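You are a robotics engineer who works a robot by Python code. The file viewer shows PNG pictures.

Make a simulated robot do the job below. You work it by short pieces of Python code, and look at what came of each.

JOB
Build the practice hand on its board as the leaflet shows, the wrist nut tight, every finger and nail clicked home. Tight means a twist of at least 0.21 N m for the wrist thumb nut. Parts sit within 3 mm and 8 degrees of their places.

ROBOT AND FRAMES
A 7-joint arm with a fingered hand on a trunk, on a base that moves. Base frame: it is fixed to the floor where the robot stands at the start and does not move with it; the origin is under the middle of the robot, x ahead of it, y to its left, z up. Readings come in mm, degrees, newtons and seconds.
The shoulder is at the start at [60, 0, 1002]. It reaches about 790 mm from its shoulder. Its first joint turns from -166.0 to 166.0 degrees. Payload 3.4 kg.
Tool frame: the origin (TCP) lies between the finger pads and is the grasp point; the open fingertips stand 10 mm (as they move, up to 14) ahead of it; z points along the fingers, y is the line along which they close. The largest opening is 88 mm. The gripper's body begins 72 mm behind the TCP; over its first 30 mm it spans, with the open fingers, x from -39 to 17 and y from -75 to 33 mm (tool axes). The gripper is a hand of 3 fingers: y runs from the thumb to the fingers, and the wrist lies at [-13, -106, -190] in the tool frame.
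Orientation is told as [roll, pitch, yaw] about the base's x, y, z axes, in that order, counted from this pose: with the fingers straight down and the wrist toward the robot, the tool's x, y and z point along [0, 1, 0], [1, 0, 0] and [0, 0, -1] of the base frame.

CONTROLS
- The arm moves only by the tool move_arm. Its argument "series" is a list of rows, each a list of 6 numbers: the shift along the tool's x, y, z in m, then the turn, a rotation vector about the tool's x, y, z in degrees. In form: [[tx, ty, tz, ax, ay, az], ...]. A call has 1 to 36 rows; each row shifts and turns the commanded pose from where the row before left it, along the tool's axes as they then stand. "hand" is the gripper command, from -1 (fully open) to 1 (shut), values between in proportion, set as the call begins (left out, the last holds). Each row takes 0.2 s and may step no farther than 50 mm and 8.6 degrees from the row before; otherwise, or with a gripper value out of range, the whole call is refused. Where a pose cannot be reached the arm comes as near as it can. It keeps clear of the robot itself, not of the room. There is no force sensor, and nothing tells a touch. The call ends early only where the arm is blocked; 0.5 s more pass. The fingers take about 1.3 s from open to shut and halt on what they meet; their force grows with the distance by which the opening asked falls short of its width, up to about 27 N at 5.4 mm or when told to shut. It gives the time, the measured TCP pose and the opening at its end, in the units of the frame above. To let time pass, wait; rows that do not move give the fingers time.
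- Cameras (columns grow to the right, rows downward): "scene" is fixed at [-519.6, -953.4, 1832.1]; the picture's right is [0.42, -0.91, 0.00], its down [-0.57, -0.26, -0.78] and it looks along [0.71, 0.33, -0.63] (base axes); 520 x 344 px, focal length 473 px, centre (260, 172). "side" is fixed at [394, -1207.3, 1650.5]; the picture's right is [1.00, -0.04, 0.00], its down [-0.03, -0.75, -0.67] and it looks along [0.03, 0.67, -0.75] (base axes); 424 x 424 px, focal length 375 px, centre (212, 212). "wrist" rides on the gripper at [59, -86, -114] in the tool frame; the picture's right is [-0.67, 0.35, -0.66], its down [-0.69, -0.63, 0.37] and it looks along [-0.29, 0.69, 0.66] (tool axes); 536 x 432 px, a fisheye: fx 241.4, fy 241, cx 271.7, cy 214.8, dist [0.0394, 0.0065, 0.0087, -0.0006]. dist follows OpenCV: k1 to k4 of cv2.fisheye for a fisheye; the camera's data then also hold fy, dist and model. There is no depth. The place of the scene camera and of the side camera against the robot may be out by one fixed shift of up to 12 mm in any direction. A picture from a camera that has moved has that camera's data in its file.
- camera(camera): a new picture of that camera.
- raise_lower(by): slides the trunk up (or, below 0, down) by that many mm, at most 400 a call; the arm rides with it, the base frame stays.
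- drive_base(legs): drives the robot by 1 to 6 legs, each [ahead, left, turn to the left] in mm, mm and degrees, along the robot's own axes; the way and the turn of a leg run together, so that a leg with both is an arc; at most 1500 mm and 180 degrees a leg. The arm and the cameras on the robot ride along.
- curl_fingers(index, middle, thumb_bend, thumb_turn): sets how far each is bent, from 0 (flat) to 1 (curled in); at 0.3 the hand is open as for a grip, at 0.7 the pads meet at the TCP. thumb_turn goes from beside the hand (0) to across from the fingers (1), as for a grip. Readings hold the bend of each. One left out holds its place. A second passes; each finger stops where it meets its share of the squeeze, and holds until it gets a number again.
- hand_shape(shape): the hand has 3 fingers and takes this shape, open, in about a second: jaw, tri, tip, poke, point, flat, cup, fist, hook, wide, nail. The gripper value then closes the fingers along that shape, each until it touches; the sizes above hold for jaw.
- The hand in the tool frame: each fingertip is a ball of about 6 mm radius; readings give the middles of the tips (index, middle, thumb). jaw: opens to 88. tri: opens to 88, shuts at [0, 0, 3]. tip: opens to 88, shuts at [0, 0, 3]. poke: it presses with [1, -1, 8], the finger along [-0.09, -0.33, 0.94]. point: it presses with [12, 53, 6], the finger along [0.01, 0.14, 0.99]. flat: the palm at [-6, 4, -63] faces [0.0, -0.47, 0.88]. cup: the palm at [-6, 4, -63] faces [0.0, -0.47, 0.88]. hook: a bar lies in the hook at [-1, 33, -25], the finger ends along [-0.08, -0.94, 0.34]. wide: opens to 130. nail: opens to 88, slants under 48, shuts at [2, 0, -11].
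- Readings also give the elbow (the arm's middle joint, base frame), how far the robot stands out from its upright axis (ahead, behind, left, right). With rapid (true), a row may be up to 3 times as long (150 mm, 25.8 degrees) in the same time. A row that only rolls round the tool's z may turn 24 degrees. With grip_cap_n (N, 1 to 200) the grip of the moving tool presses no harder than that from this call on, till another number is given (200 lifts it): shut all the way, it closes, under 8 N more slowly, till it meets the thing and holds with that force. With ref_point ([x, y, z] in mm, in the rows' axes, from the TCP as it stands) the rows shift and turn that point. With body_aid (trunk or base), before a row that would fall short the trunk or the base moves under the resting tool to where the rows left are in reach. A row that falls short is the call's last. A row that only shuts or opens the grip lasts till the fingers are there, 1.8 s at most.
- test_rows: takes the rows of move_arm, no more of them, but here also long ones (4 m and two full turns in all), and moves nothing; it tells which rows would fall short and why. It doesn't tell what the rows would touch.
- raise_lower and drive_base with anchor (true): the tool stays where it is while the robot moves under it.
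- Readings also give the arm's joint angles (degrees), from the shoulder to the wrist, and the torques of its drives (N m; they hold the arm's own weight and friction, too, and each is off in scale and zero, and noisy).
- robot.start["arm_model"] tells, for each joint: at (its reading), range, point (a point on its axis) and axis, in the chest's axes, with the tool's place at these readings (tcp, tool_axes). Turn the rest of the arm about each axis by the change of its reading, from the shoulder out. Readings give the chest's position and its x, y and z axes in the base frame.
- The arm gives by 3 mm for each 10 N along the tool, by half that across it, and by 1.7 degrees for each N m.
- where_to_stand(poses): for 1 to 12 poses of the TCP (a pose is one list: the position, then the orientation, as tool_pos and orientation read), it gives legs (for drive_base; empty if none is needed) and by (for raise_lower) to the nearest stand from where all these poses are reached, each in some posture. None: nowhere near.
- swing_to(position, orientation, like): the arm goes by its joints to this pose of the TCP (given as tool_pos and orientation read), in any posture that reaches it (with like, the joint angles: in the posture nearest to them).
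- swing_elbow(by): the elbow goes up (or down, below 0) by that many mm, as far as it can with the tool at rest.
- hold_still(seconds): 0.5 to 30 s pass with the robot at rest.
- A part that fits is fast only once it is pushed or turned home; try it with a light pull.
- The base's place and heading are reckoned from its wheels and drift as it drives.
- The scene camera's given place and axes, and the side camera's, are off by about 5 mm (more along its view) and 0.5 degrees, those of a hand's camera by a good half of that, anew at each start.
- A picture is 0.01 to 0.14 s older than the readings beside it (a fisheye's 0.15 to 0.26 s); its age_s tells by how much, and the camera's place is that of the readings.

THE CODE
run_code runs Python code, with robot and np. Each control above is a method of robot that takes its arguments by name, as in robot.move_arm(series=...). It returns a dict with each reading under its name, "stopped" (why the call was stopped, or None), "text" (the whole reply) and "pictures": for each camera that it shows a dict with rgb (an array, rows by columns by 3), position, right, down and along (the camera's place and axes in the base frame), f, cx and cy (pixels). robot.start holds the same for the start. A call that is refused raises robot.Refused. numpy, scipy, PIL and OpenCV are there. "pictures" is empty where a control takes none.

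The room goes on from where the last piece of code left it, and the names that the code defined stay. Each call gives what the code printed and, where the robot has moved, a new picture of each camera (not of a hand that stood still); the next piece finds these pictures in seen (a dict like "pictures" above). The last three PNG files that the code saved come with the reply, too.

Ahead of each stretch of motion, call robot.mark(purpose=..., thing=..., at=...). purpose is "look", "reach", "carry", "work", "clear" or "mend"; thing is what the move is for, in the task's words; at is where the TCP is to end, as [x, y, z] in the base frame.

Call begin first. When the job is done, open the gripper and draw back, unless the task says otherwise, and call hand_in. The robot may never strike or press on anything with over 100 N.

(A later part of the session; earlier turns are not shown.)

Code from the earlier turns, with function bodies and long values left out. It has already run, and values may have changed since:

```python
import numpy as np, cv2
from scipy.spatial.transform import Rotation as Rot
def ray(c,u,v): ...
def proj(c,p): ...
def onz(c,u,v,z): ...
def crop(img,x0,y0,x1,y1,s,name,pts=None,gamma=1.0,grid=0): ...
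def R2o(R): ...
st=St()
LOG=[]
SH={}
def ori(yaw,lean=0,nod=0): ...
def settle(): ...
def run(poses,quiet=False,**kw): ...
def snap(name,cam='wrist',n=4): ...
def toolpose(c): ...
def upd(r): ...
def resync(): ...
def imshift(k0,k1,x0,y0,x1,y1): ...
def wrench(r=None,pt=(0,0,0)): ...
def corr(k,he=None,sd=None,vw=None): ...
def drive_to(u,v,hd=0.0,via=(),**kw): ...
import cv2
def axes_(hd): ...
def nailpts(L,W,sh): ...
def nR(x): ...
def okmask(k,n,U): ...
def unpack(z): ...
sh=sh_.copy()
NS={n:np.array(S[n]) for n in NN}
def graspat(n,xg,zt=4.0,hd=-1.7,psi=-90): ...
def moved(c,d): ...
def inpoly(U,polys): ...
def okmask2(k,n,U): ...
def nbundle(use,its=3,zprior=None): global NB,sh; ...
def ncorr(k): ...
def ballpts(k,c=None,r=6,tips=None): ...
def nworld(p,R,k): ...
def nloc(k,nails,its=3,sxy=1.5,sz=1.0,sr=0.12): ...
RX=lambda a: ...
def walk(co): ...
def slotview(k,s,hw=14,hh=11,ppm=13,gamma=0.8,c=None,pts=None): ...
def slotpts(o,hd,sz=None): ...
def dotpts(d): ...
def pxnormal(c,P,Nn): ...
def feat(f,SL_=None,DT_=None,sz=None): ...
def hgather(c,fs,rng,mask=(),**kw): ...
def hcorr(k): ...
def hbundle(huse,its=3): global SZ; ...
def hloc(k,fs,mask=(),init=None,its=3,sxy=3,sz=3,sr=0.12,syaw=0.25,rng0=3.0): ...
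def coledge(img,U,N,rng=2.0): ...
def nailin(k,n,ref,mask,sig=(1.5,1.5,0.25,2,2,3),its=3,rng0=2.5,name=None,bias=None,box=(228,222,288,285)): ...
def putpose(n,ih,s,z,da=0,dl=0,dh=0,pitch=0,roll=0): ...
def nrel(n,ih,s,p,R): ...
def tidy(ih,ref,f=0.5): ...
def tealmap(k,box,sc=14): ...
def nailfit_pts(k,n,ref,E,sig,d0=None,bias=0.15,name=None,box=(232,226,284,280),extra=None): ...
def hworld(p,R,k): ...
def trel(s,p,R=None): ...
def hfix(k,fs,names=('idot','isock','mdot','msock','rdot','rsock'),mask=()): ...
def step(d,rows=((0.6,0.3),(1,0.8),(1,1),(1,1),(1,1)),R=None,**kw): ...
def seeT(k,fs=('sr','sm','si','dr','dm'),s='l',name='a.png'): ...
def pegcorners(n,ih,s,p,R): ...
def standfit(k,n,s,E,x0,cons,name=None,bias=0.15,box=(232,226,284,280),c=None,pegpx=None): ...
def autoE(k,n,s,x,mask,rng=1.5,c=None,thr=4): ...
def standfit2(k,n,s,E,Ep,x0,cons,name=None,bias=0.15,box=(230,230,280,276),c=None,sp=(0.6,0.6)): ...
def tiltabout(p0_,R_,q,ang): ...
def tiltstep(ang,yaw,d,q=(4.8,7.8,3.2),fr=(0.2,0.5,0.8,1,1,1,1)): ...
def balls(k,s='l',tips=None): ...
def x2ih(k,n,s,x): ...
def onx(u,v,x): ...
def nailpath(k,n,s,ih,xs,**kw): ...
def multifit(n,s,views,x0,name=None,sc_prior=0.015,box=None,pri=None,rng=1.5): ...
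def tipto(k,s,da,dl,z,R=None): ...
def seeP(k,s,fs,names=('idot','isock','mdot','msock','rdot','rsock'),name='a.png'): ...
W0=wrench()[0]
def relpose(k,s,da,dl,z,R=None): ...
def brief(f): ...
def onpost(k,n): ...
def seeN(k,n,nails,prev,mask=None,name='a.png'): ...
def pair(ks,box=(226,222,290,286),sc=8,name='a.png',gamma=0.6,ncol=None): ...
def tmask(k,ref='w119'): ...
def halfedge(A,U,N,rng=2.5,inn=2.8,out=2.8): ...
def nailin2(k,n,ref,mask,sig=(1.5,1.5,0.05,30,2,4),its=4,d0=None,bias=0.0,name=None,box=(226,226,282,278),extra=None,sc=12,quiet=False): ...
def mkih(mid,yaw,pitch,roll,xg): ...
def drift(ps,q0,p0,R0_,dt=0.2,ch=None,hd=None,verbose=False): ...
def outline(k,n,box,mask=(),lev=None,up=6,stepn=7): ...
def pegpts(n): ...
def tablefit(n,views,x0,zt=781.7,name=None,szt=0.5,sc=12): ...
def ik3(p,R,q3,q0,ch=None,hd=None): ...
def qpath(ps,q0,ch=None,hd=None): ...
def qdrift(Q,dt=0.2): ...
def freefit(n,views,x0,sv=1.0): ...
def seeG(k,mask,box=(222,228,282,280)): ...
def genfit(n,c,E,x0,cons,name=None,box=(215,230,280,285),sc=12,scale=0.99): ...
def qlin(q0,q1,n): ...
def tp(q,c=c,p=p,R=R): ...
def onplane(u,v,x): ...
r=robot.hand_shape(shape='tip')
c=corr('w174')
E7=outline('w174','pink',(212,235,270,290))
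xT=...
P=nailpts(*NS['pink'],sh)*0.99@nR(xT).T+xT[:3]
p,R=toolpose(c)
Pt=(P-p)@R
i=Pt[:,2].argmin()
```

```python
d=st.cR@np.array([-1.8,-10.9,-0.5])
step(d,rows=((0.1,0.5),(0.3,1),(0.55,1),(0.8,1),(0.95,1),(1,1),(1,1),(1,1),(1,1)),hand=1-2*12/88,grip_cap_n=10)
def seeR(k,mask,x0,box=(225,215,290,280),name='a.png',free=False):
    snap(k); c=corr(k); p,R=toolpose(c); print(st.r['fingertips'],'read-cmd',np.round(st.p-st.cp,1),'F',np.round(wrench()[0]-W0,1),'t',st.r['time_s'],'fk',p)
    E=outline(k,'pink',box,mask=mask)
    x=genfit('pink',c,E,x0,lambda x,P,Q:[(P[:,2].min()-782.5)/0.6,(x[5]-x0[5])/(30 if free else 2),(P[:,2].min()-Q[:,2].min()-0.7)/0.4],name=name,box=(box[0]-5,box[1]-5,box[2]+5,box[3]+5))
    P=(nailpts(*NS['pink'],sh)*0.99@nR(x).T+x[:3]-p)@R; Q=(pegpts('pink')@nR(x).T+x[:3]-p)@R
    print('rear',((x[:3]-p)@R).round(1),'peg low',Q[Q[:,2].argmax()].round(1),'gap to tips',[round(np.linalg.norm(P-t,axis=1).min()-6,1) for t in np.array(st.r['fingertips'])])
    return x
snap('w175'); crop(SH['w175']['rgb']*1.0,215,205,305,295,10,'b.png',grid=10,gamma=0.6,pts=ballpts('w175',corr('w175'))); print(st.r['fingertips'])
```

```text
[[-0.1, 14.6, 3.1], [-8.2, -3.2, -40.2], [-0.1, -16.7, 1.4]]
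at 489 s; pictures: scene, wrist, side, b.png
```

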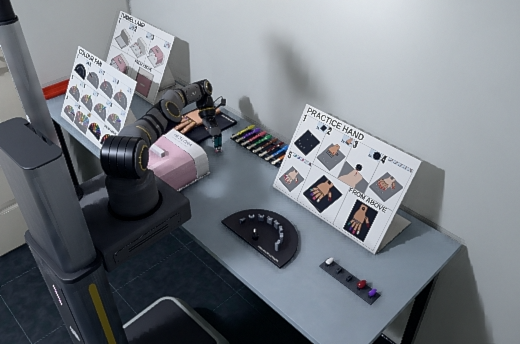

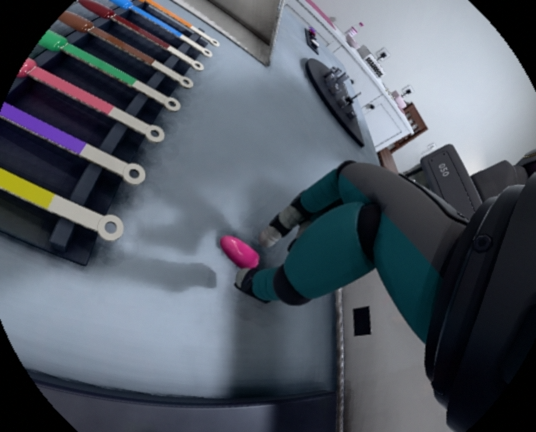

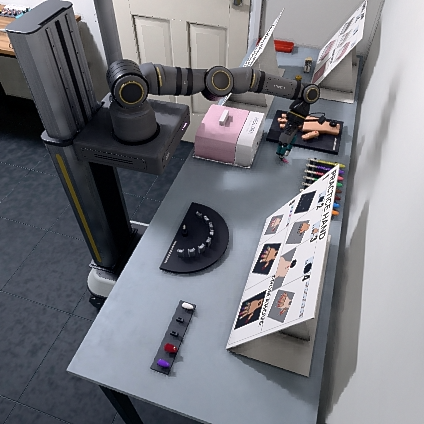

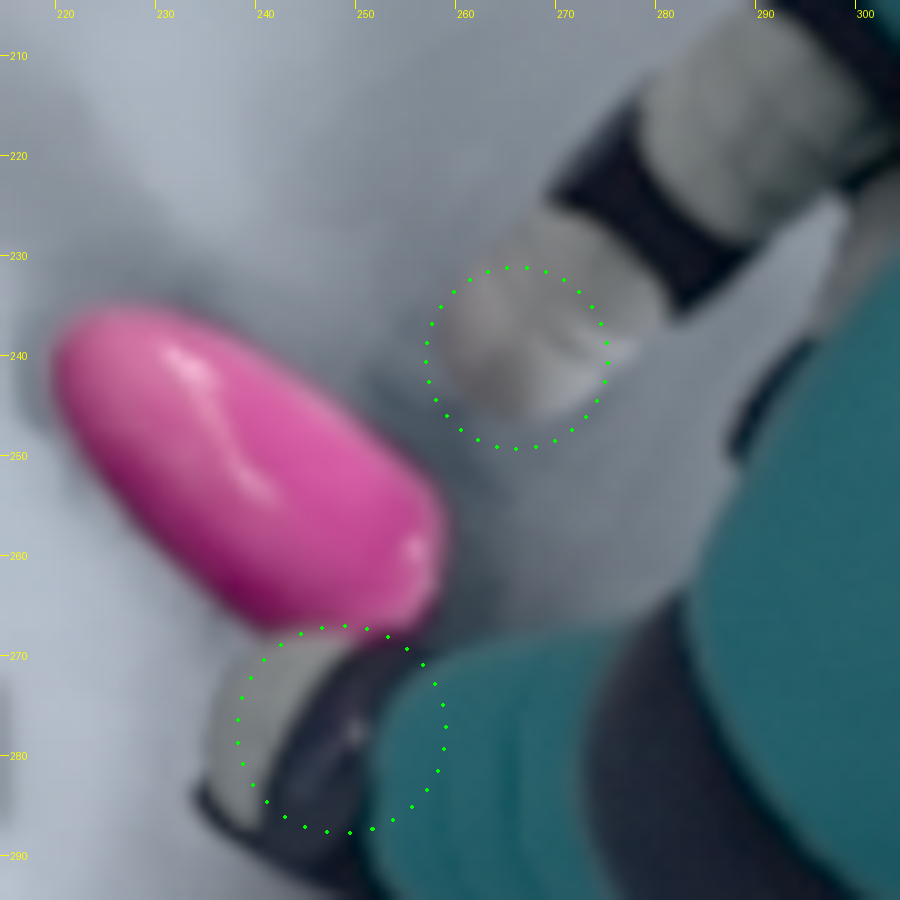

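```python
settle()
MR=[[(238,266),(242,260),(250,258),(258,258),(275,256),(300,250),(330,320),(262,303),(236,290)]]
xR=seeR('w176',MR,xT+[0,0,0,0,0,0],box=(214,228,266,274))
crop(SH['w176']['rgb']*1.0,215,205,305,295,10,'b.png',grid=10,gamma=0.6,pts=ballpts('w176',corr('w176')))
```

```text
[[0.9, 9.5, 2.5], [-8.0, -2.7, -40.4], [0.1, -10.9, 0.9]] read-cmd [-5.1 -4.5  0.7] F [-0.6 -0.1 -0.6] t 489.1 fk [728.58  33.05 803.61]
[719.   32.8 785.9 -24.8  -6.3 -26.5] cost 9.4 sd [0.38 0.43 0.74 1.32 1.8  2.29] low 780.8 779.7
rear [-8.7  4.1 17.7] peg low [ 1.9  5.  23.9] gap to tips [np.float64(5.2), np.float64(48.4), np.float64(12.5)]
at 489 s; pictures: scene, wrist, side, a.png, b.png
```

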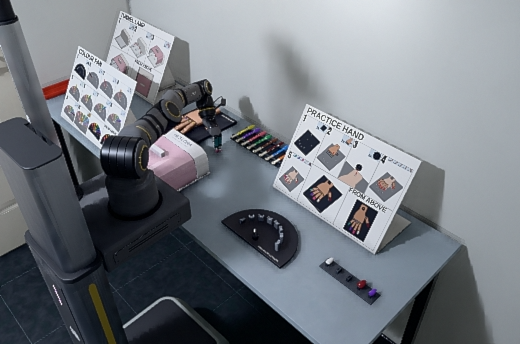

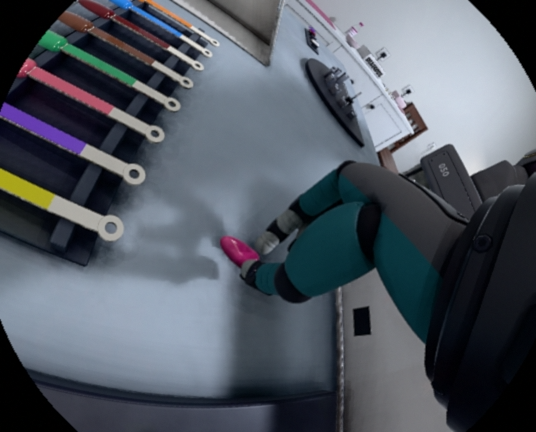

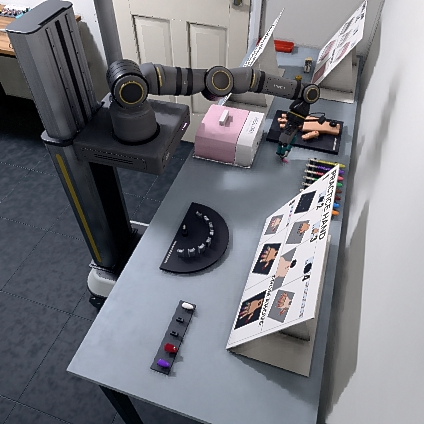

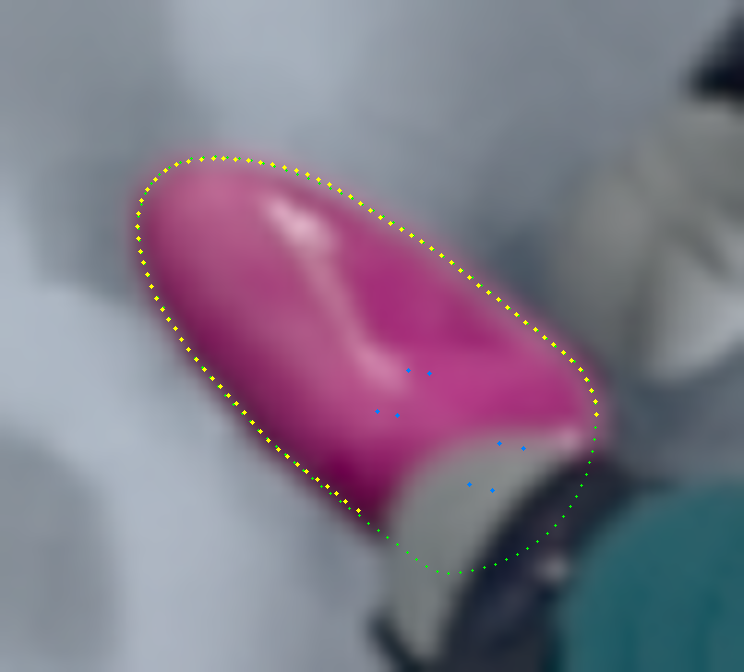

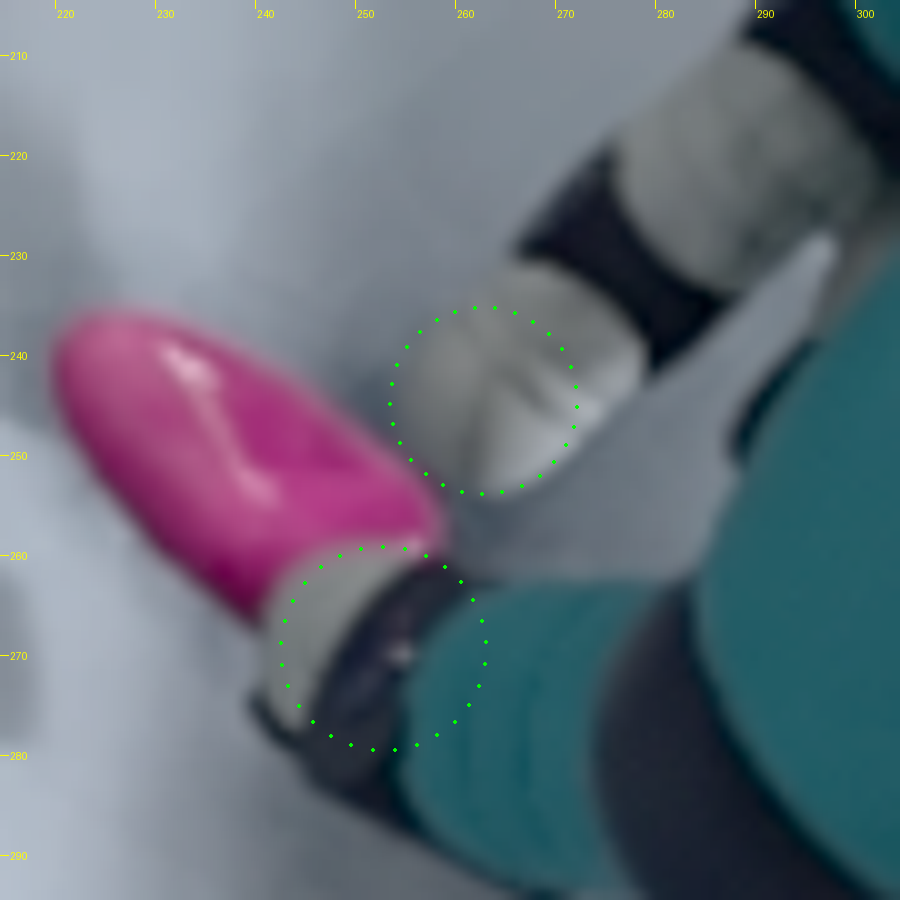

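```python
for l in LOG[-4:]: print(l['time_s'],l['stopped'],l['tool_pos'],l['joint angles'],l['chest position'],[k for k in l if k not in LOG[-20]])
brief(run); brief(resync)
print(robot.test_rows(series=[[0,-0.002,0,0,0,0]]*3)['text']); print(robot.test_rows(series=[[0,0,0.002,0,0,0]]*6)['text'])
```

```text
486.1 None [698.9, -217.0, 800.0] [-37.2, 91.8, -39.7, 22.4, 17.9, 99.1, 139.4] [152.4, -211.7, 1101.2] []
487.0 None [699.0, -217.0, 800.1] [-37.2, 91.8, -39.7, 22.5, 17.9, 99.1, 139.4] [152.4, -211.7, 1101.2] []
488.5 None [698.1, -209.0, 800.3] [-36.6, 93.4, -41.2, 18.8, 19.6, 101.1, 140.1] [152.4, -211.7, 1101.5] ['out of reach, approached as far as the arm can']
489.1 None [698.1, -209.2, 800.4] [-36.6, 93.4, -41.2, 18.8, 19.6, 101.1, 140.1] [152.4, -211.7, 1101.5] []
run (poses, quiet=False, **kw) None rows_from poses st .cp st .cR ()3 =>rows; range 0 len rows ()1 36 ()3 get_iter for_iter =>i; upd robot .move_arm () 'series' rows, i i 36 + binary_sl build_map kw dict_merg ()1 ()1 =>r; r 'stopped' [] to_bool pop_jump_ jump_back jump_forw end_for r 'stopped' [] to_bool pop_jump_ print r 'text' [] ()1 resync ()0 jump_forw poses -1 [] 0 [] .copy ()0 poses -1 [] 1 [] .copy ()0 swap st =>cp; st =>cR; CMD .append st .cp .copy ()0 st .cR .copy ()0 st .p .copy ()0 st .R .copy ()0 build_tup ()1 quiet to_bool pop_jump_ show ()0 print '   read-cmd' st .p st .cp - Rot .from_matrix st .R st .cR .T @ ()1 .as_rotvec True ('degrees',) ()1 ()3 r return_va

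resync () None now ()0 unpack_se st =>cp; st =>cR; return_co

would fall short: row 3 (row 3: the arm is stretched; short by 3.0 mm and 0.0 degrees; the last pose is in reach with the trunk moved by -50.0 mm; with body_aid the robot looks for a place from which the rows are in reach)
fingertips at the last pose, as now bent (base frame): [[697.0, -214.0, 798.0], [700.0, -198.0, 841.0], [711.0, -198.0, 800.0]]
would fall short: row 6 (row 6: the arm is stretched; short by 3.0 mm and 0.0 degrees; the last pose is in reach with the trunk moved by -50.0 mm; with body_aid the robot looks for a place from which the rows are in reach)
fingertips at the last pose, as now bent (base frame): [[693.0, -218.0, 786.0], [695.0, -203.0, 829.0], [707.0, -202.0, 788.0]]
at 489 s; pictures: scene, wrist, side
```

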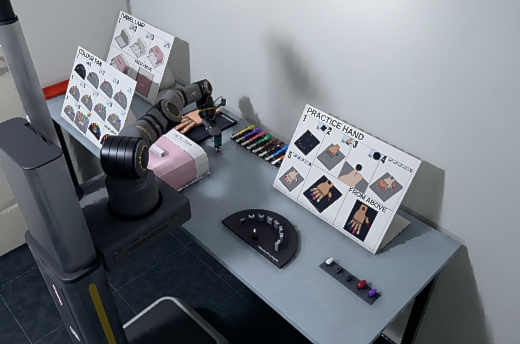

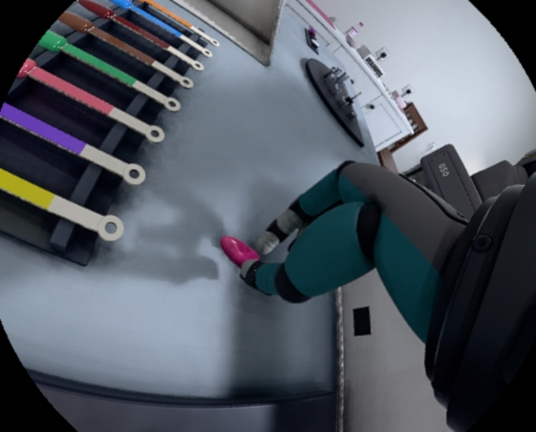

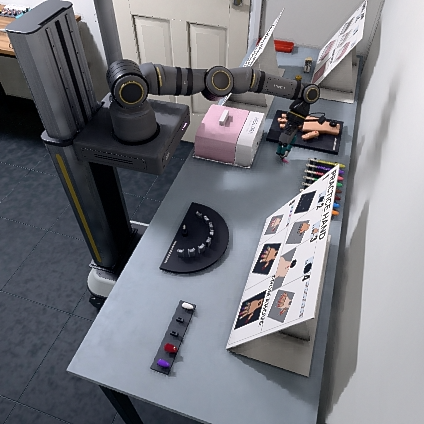

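```python
resync(); print(st.cp,R2o(st.cR))
step(st.cR@np.array([0,2,-9]),rows=((0.4,0.4),(0.8,0.8),(1,1)))
r=drive_to(212,-60,0.7,anchor=True); print(r['stopped'],st.q,st.cp,R2o(st.cR),st.r['chest position'])
snap('w177'); crop(SH['w177']['rgb']*1.0,205,205,305,295,10,'b.png',grid=10,gamma=0.6,pts=ballpts('w177',corr('w177')))
```

```text
[728.58  33.05 803.61] [   0.07   -0.08 -114.02]
t 492.6 stop None p [728.48  29.97 813.35] o [   0.1   -0.1 -114.1] w 12.6 tip bend [0.65, 0.93, 0.65, 1.0]
   q [-40.5  75.3 -39.6  58.6  12.4  80.  128.3] elbow [ 484.48   98.78 1135.1 ] base [213.08 -57.19] 0.3 chest z 1095.2 tq [-0.18, -11.86, -2.94, -3.6, -0.38, 0.27, 0.08]
   base now [212.66 -61.19] 0.8046182124954241
None [-40.5  75.3 -39.6  58.6  12.4  80.  128.3] [729.93  31.15 812.1 ] [   0.07    0.04 -114.  ] [183.3, -122.1, 1095.2]
at 493 s; pictures: scene, wrist, side, b.png
```

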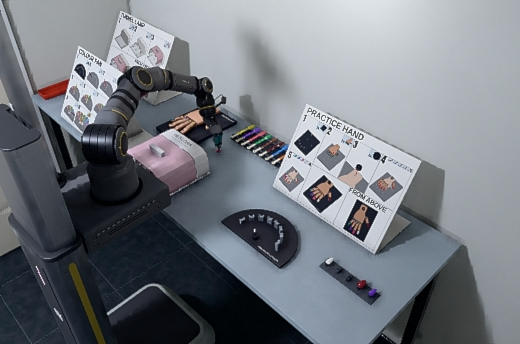

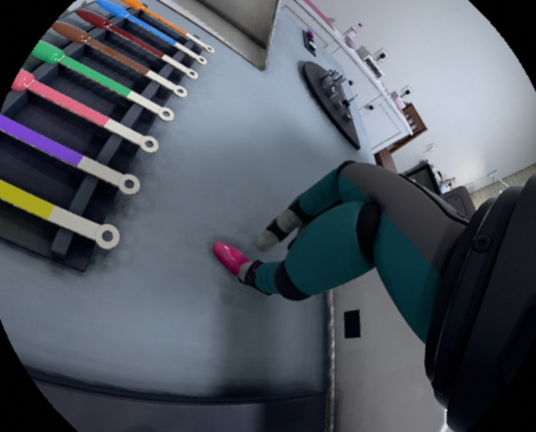

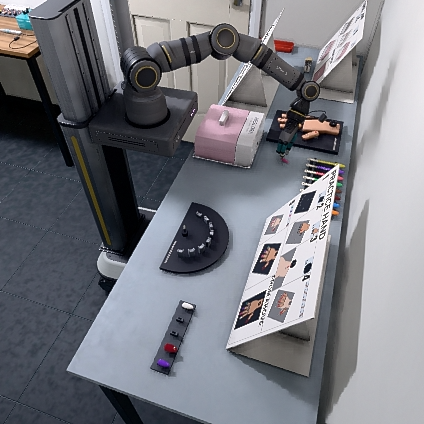

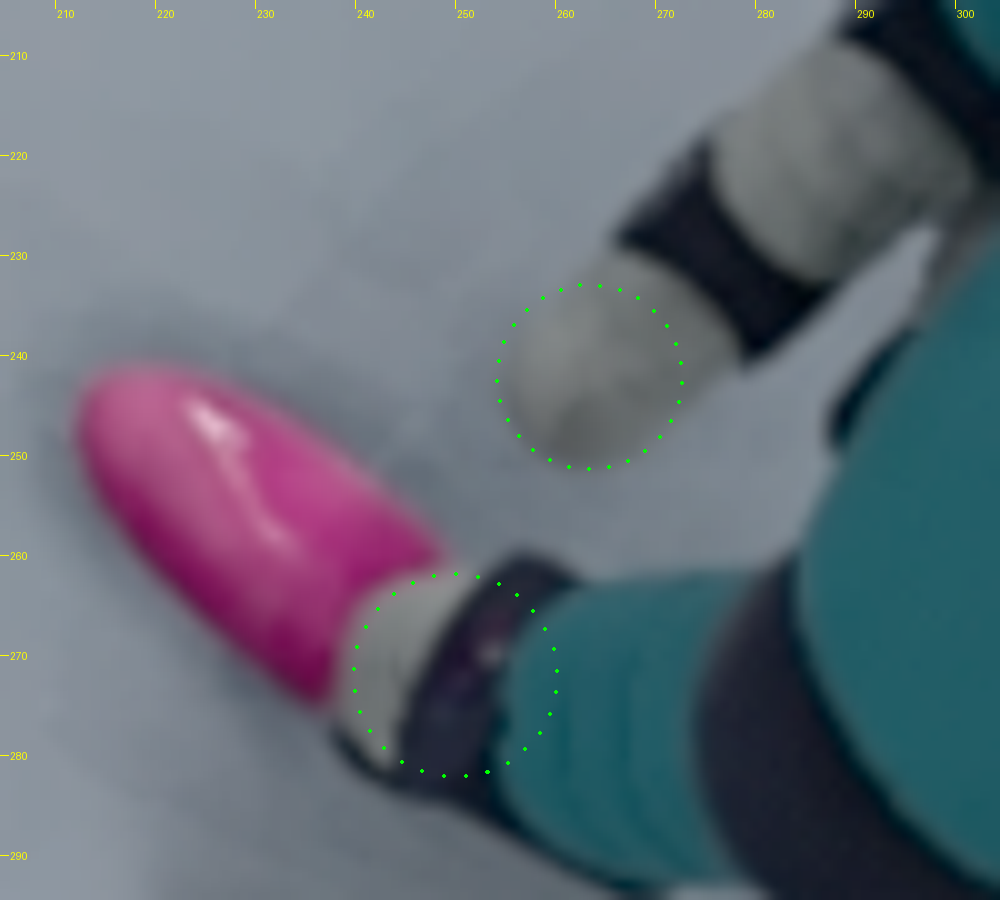

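```python
def seeR(k,mask,x0,box=(214,228,266,274),name='a.png',free=False,zt=781.0,new=True):
    if new: snap(k)
    c=corr(k); p,R=toolpose(c); print(st.r['fingertips'],st.r['bend'],'read-cmd',np.round(st.p-st.cp,1),'F',np.round(wrench()[0]-W0,1),'t',st.r['time_s'],'fk',p)
    E=outline(k,'pink',box,mask=mask)
    x=genfit('pink',c,E,x0,lambda x,P,Q:[(P[:,2].min()-zt-0.7)/0.5,(x[5]-x0[5])/(40 if free else 2),(P[:,2].min()-Q[:,2].min()-0.7)/0.3],name=name,box=(box[0]-5,box[1]-5,box[2]+12,box[3]+12))
    P=(nailpts(*NS['pink'],sh)*0.99@nR(x).T+x[:3]-p)@R; Q=(pegpts('pink')@nR(x).T+x[:3]-p)@R
    print('rear',((x[:3]-p)@R).round(1),'peg low',Q[Q[:,2].argmax()].round(1),'gap to tips',[float(round(np.linalg.norm(P-t,axis=1).min()-6,1)) for t in np.array(st.r['fingertips'])])
    return x
MR2=[[(235,276),(238,265),(243,260),(250,258),(258,257),(275,258),(300,250),(330,320),(262,303),(236,290)]]
xR=seeR('w177',MR2,np.array([719.5,33.5,786,-24.6,-5.5,-30]),box=(205,234,258,282),new=False)
```

```text
[[1.0, 11.8, 3.1], [-8.7, -3.1, -39.4], [0.0, -12.4, 2.8]] [0.65, 0.93, 0.65, 1.0] read-cmd [-1.5 -1.2  1.3] F [-1.3 -0.7 -0.3] t 492.6 fk [729.93  31.15 812.1 ]
[722.   33.8 787.1 -25.7  -5.5 -30.6] cost 7.5 sd [0.27 0.41 0.8  1.41 2.34 1.96] low 781.8 781.1
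rear [-8.3  0.8 25. ] peg low [ 2.3  2.3 31. ] gap to tips [12.8, 54.1, 16.0]
at 493 s; pictures: a.png
```

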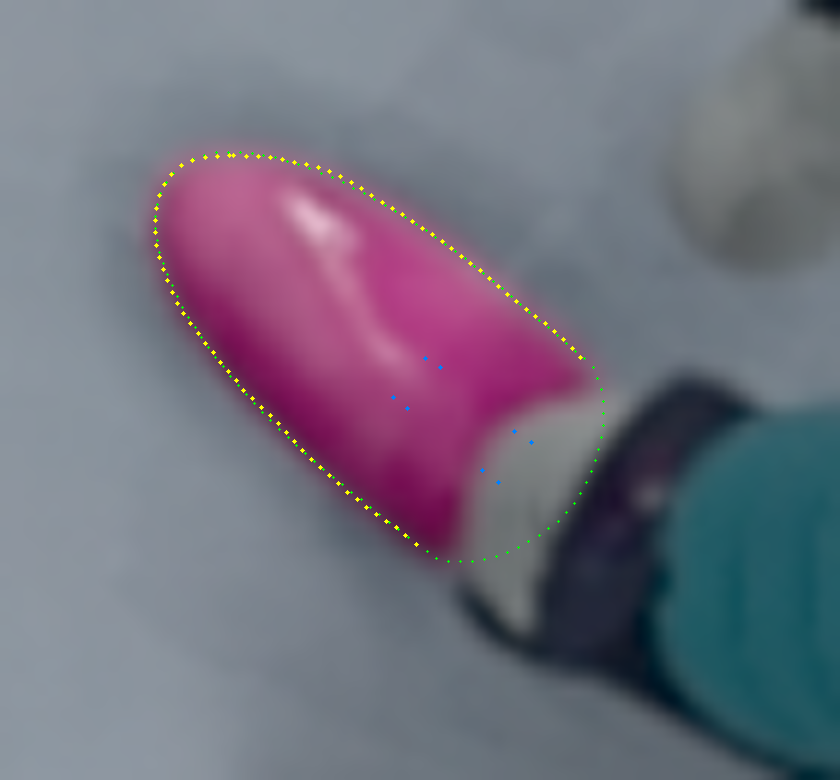

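```python
step(st.cR@np.array([2.3,3.3,15.0]),rows=((0.4,0.12),(0.85,0.4),(1,0.7),(1,0.9),(1,0.98),(1,1),(1,1)))
MR3=[[(235,276),(238,265),(243,260),(250,258),(258,257),(275,258),(300,250),(330,320),(262,303),(236,290)],[(252,236),(252,247),(258,254),(268,254),(280,240),(270,225)]]
xR=seeR('w178',MR3,xR,box=(218,228,272,278))
```

```text
[[1.0, 11.8, 3.1], [-8.7, -3.1, -39.4], [0.0, -12.4, 2.8]] [0.65, 0.93, 0.65, 1.0] read-cmd [-1.9 -0.8  0.8] F [-0.7 -0.7 -1. ] t 494.4 fk [730.63  27.07 797.35]
[721.2  35.  786.8 -23.3  -3.2 -32.1] cost 5.1 sd [0.36 0.68 1.07 1.92 2.88 1.94] low 782.1 781.2
rear [-11.8  -3.4  10.6] peg low [-0.9 -2.2 16.1] gap to tips [4.2, 38.9, 1.6]
at 494 s; pictures: scene, wrist, side, a.png
```

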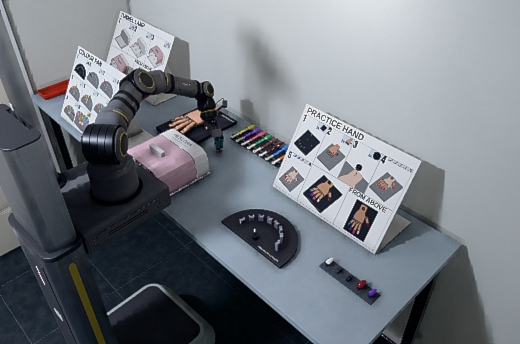

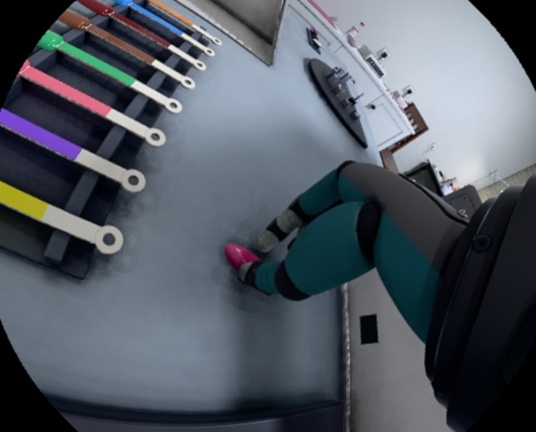

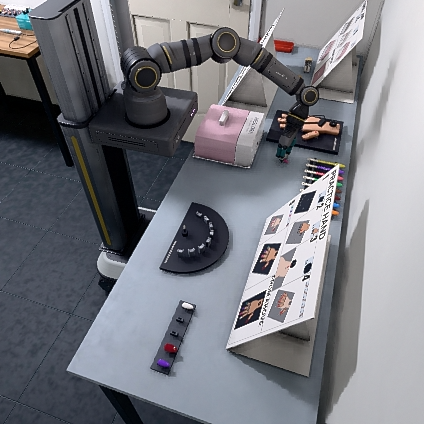

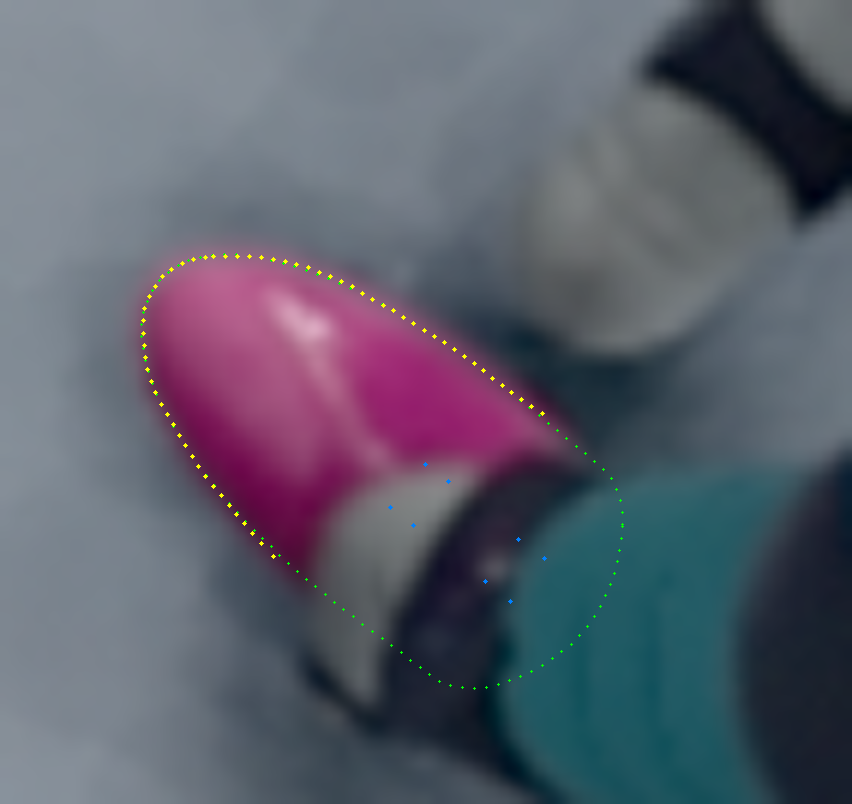

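```python
upd(robot.curl_fingers(thumb_bend=0.685))
snap('w179'); print(st.r['fingertips'],st.r['bend']); pair(['w178','w179'],box=(215,220,290,285),sc=8,name='b.png')
def tmask(k,ref='w178',base=MR3[0],ini=(0,0)):
    bx=(252,264,285,290); A=[np.log(SH[q]['rgb'].mean(2)+10).astype(np.float32) for q in (ref,k)]; w=np.float32([[1,0,bx[0]+ini[0]],[0,1,bx[1]+ini[1]]])
    cc,w=cv2.findTransformECC(A[0][bx[1]:bx[3],bx[0]:bx[2]].copy(),A[1],w,cv2.MOTION_TRANSLATION,(3,60,1e-6),None,1); d=w[:,2]-bx[:2]; print('thumb shift',d.round(2),round(cc,2))
    return [(x+d[0],y+d[1]-0.5) for x,y in base]
xR2=seeR('w179',[tmask('w179',ini=(2,-4)),MR3[1]],xR+[0,0,0,0,-3,15],box=(218,226,272,278),free=True,new=False)
```

```text
[[1.0, 11.8, 3.1], [-8.7, -3.1, -39.4], [0.5, -9.0, 3.3]] [0.65, 0.93, 0.68, 1.0]
thumb shift [ 1.74 -5.58] 0.97
[[1.0, 11.8, 3.1], [-8.7, -3.1, -39.4], [0.5, -9.0, 3.3]] [0.65, 0.93, 0.68, 1.0] read-cmd [-1.8 -0.7  1. ] F [-0.8 -0.3 -0.6] t 495.2 fk [730.24  27.08 797.45]
[721.2  34.1 786.1 -22.1  -0.5 -34.7] cost 3.1 sd [0.29 0.66 1.   2.11 3.32 2.39] low 781.8 781.1
rear [-11.2  -2.7  11.4] peg low [ 0.1 -1.5 16.3] gap to tips [3.8, 39.5, -0.4]
at 495 s; pictures: scene, wrist, side, b.png, a.png
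```

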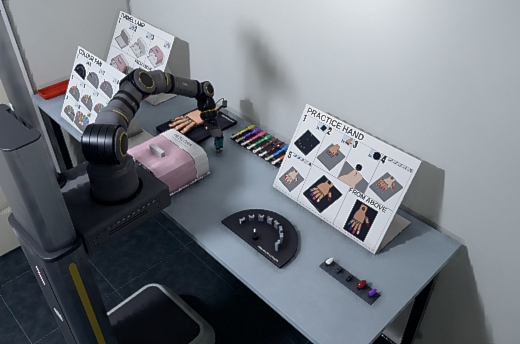

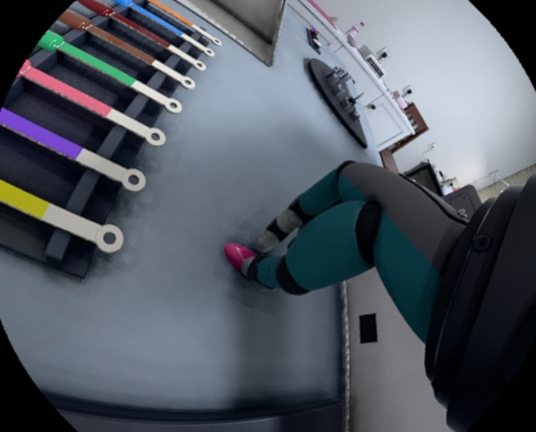

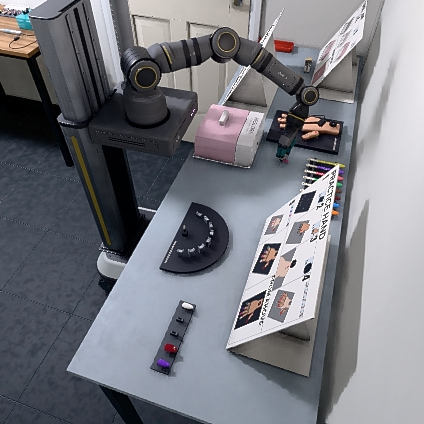

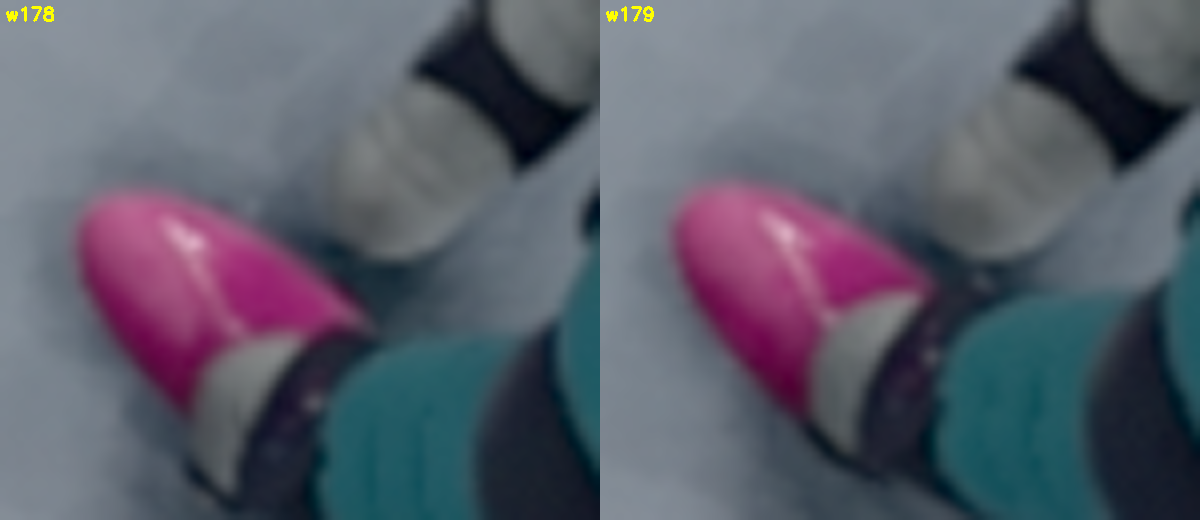

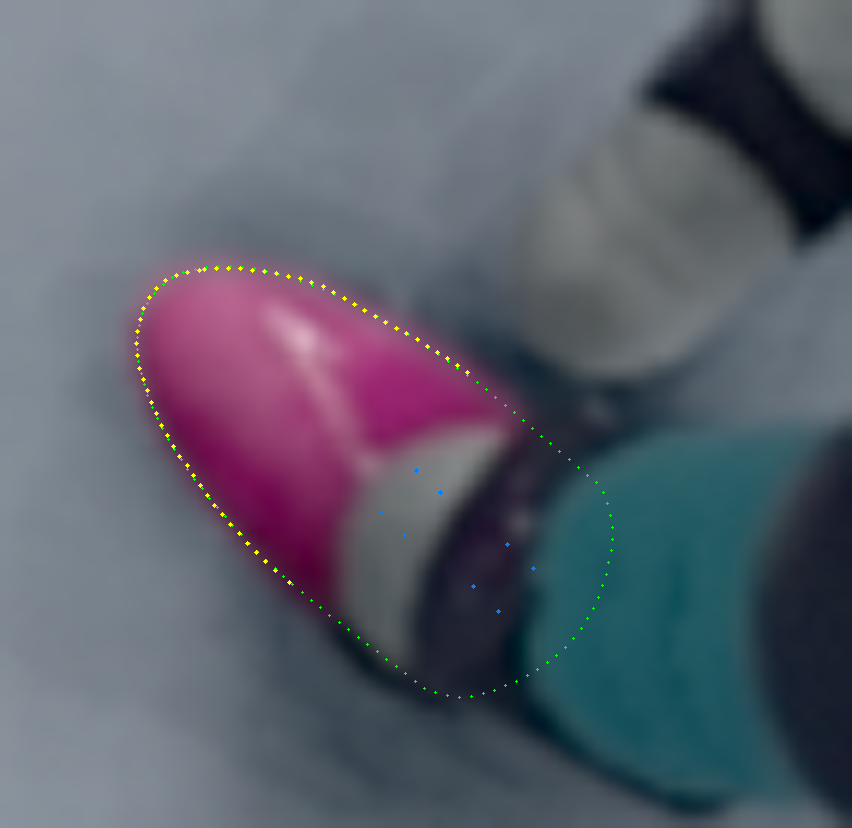

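```python
upd(robot.curl_fingers(thumb_bend=0.707))
snap('w180'); pair(['w179','w180'],box=(215,220,290,285),sc=8,name='b.png'); print(imshift('w179','w180',90,215,130,255))
xR2=seeR('w180',[tmask('w180',ini=(3,-8)),MR3[1]],xR+[0,0,0,0,-3,15],box=(218,226,272,278),free=True,new=False)
```

```text
(array([-0.05,  0.07]), 0.999)
thumb shift [ 4.13 -9.39] 0.84
[[1.0, 11.8, 3.1], [-8.7, -3.1, -39.4], [0.2, -6.3, 1.8]] [0.65, 0.93, 0.69, 1.0] read-cmd [-1.8 -0.8  1. ] F [-0.9 -0.3 -0.1] t 496.3 fk [730.24  27.08 797.45]
[720.5  34.7 788.2 -32.9 -12.3  -6.6] cost 2.6 sd [0.43 0.43 0.67 1.1  0.9  1.17] low 781.7 781.0
rear [-12.   -3.    9.2] peg low [-2.1 -2.4 16.5] gap to tips [3.2, 39.2, 0.2]
at 496 s; pictures: scene, wrist, side, b.png, a.png
```

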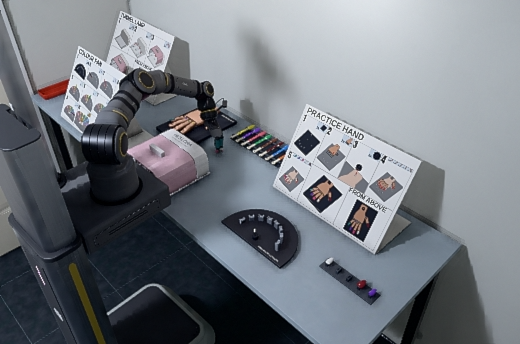

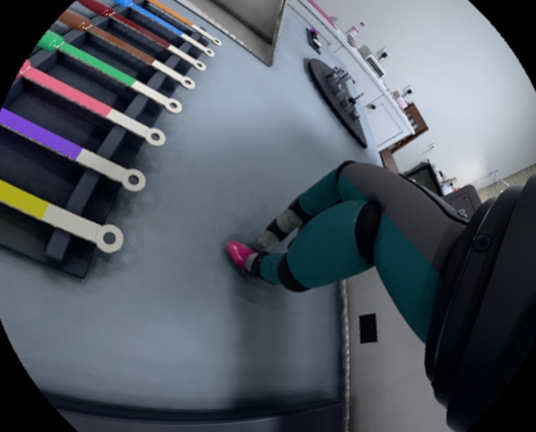

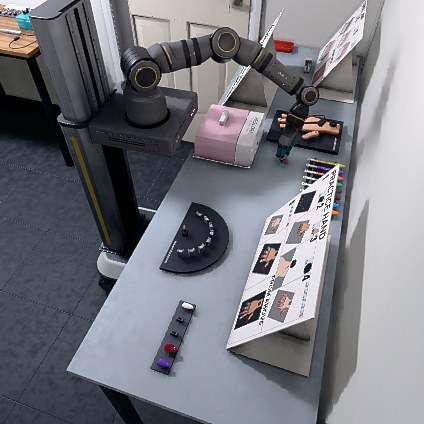

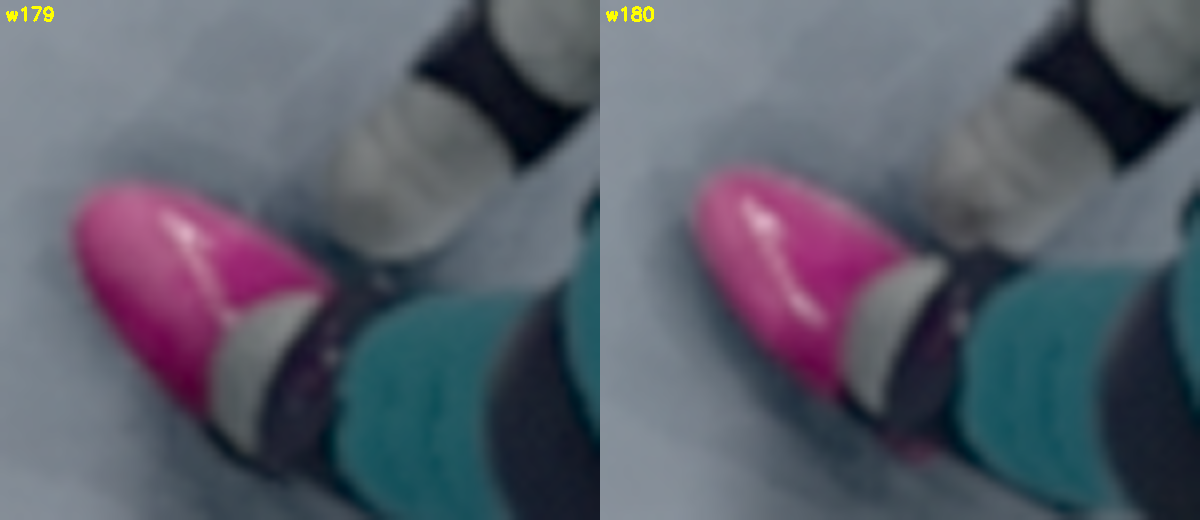

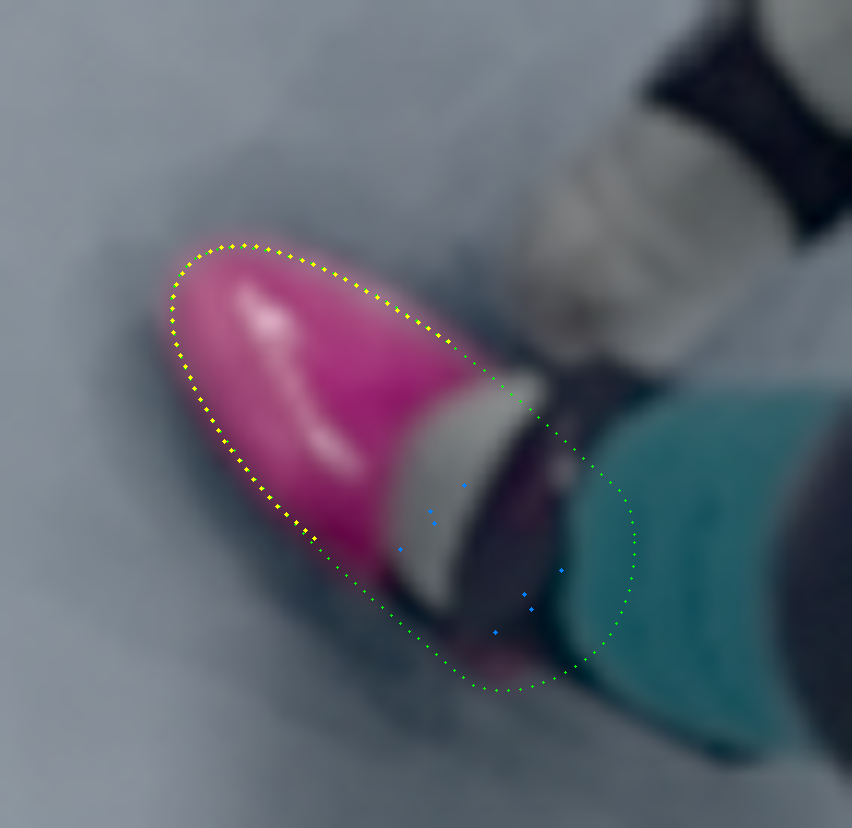

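```python
step(st.cR@np.array([0,1.6,-9]),rows=((0.35,0.15),(0.7,0.45),(1,0.8),(1,1)))
r=robot.hand_shape(shape='nail'); upd(r)
xR3=seeR('w181',[],xR2,box=(210,232,272,290),free=True)
```

```text
[[-0.4, 48.0, 2.3], [-8.7, -3.1, -39.4], [0.2, -46.6, 2.4]] [0.33, 0.93, 0.35, 0.98] read-cmd [-1.5 -0.6  0.4] F [-1.2 -0.4 -0.6] t 498.8 fk [730.44  25.55 805.17]
[721.3  32.4 787.6 -21.1 -11.7   1.4] cost 3.5 sd [0.23 0.17 0.36 0.55 0.73 0.73] low 781.5 780.6
rear [-11.2  -2.5  17.5] peg low [-1.1 -1.6 24.6] gap to tips [40.6, 47.5, 33.9]
at 499 s; pictures: scene, wrist, side, a.png
```

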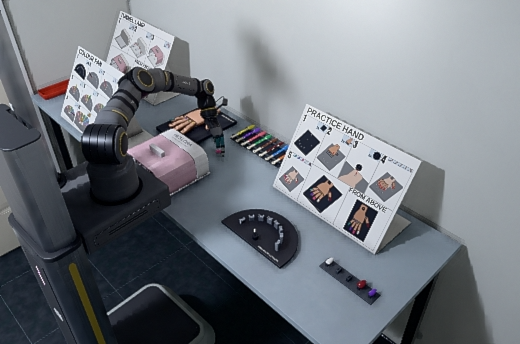

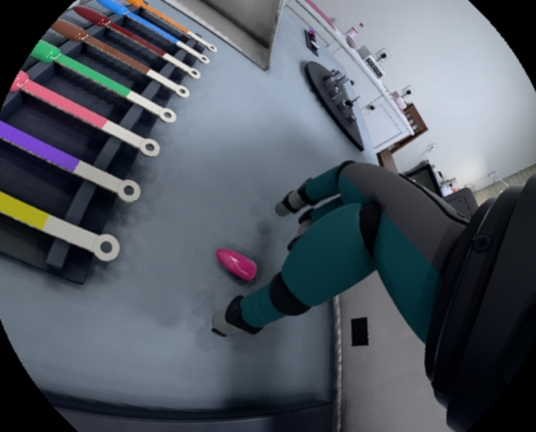

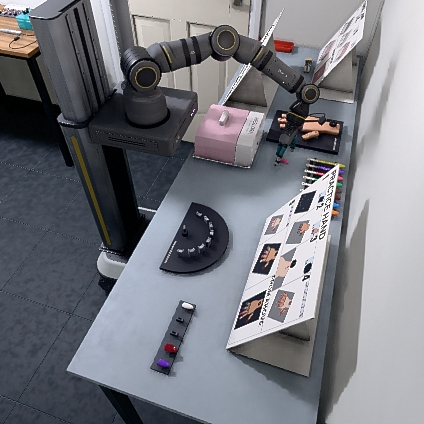

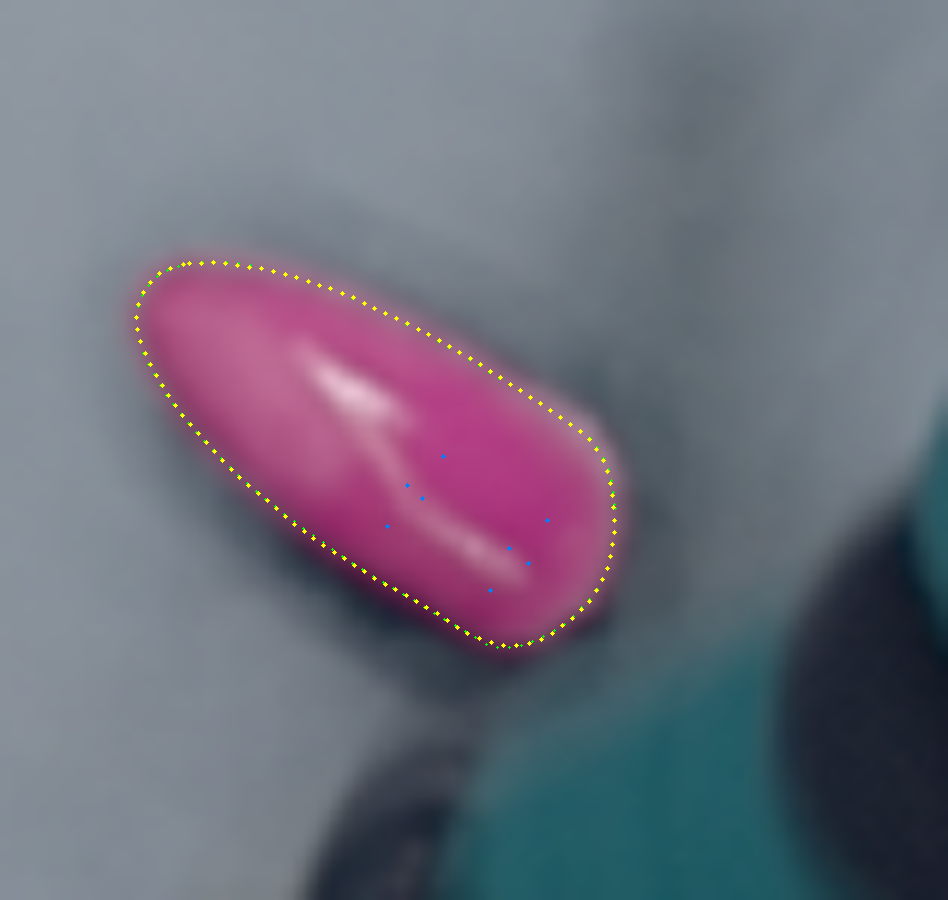

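```python
aP,lP=axes_(xR3[3]); Rg=ori(xR3[3]-90); pg=np.r_[(xR3[:3]+9.8*aP+Rg@[0,0.3,0])[:2],780.0]
pt,Rt=toolpose(corr('w181')); pT=st.cp+(pg-pt); RT=Rg@Rt.T@st.cR; P0=st.cp.copy(); print(pT-P0,R2o(RT))
Rm_=Rot.from_matrix(RT@st.cR.T).as_rotvec(); Ra=st.cR.copy()
fr=[(0.1,0.01),(0.3,0.04),(0.55,0.08),(0.8,0.13),(0.95,0.19),(1,0.26),(1,0.34),(1,0.44),(1,0.56),(1,0.7),(1,0.83),(1,0.93),(1,0.98),(1,1),(1,1)]
run([(P0+(pT-P0)*[f,f,g],Rot.from_rotvec(Rm_*f).as_matrix()@Ra) for f,g in fr],quiet=True,hand=1-2*24/88,grip_cap_n=27)
snap('w182'); crop(SH['w182']['rgb']*1.0,225,200,315,300,10,'b.png',grid=10,gamma=0.6,pts=ballpts('w182',corr('w182')))
MN=[[(243,282),(245,268),(251,261),(261,259),(271,263),(275,272),(275,300),(240,300)]]
xR4=seeR('w182',MN,xR3,box=(228,222,290,278),free=True,new=False)
```

```text
[ -0.15   3.   -25.17] [   0.      0.01 -111.13]
[[2.2, 18.2, -10.4], [-8.7, -3.1, -39.4], [0.4, -18.7, -11.9]] [0.7, 0.93, 0.5, 1.0] read-cmd [-2.9 -0.2  1.9] F [ 0.7  0.  -0.8] t 502.3 fk [729.09  27.66 780.87]
[720.5  32.1 787.8 -20.9 -11.7   1.9] cost 9.3 sd [0.22 0.19 0.28 0.66 0.68 0.7 ] low 781.7 780.7
rear [-9.6 -1.  -6.9] peg low [0.4 0.2 0.2] gap to tips [7.2, 23.3, 5.9]
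at 502 s; pictures: scene, wrist, side, b.png, a.png
```

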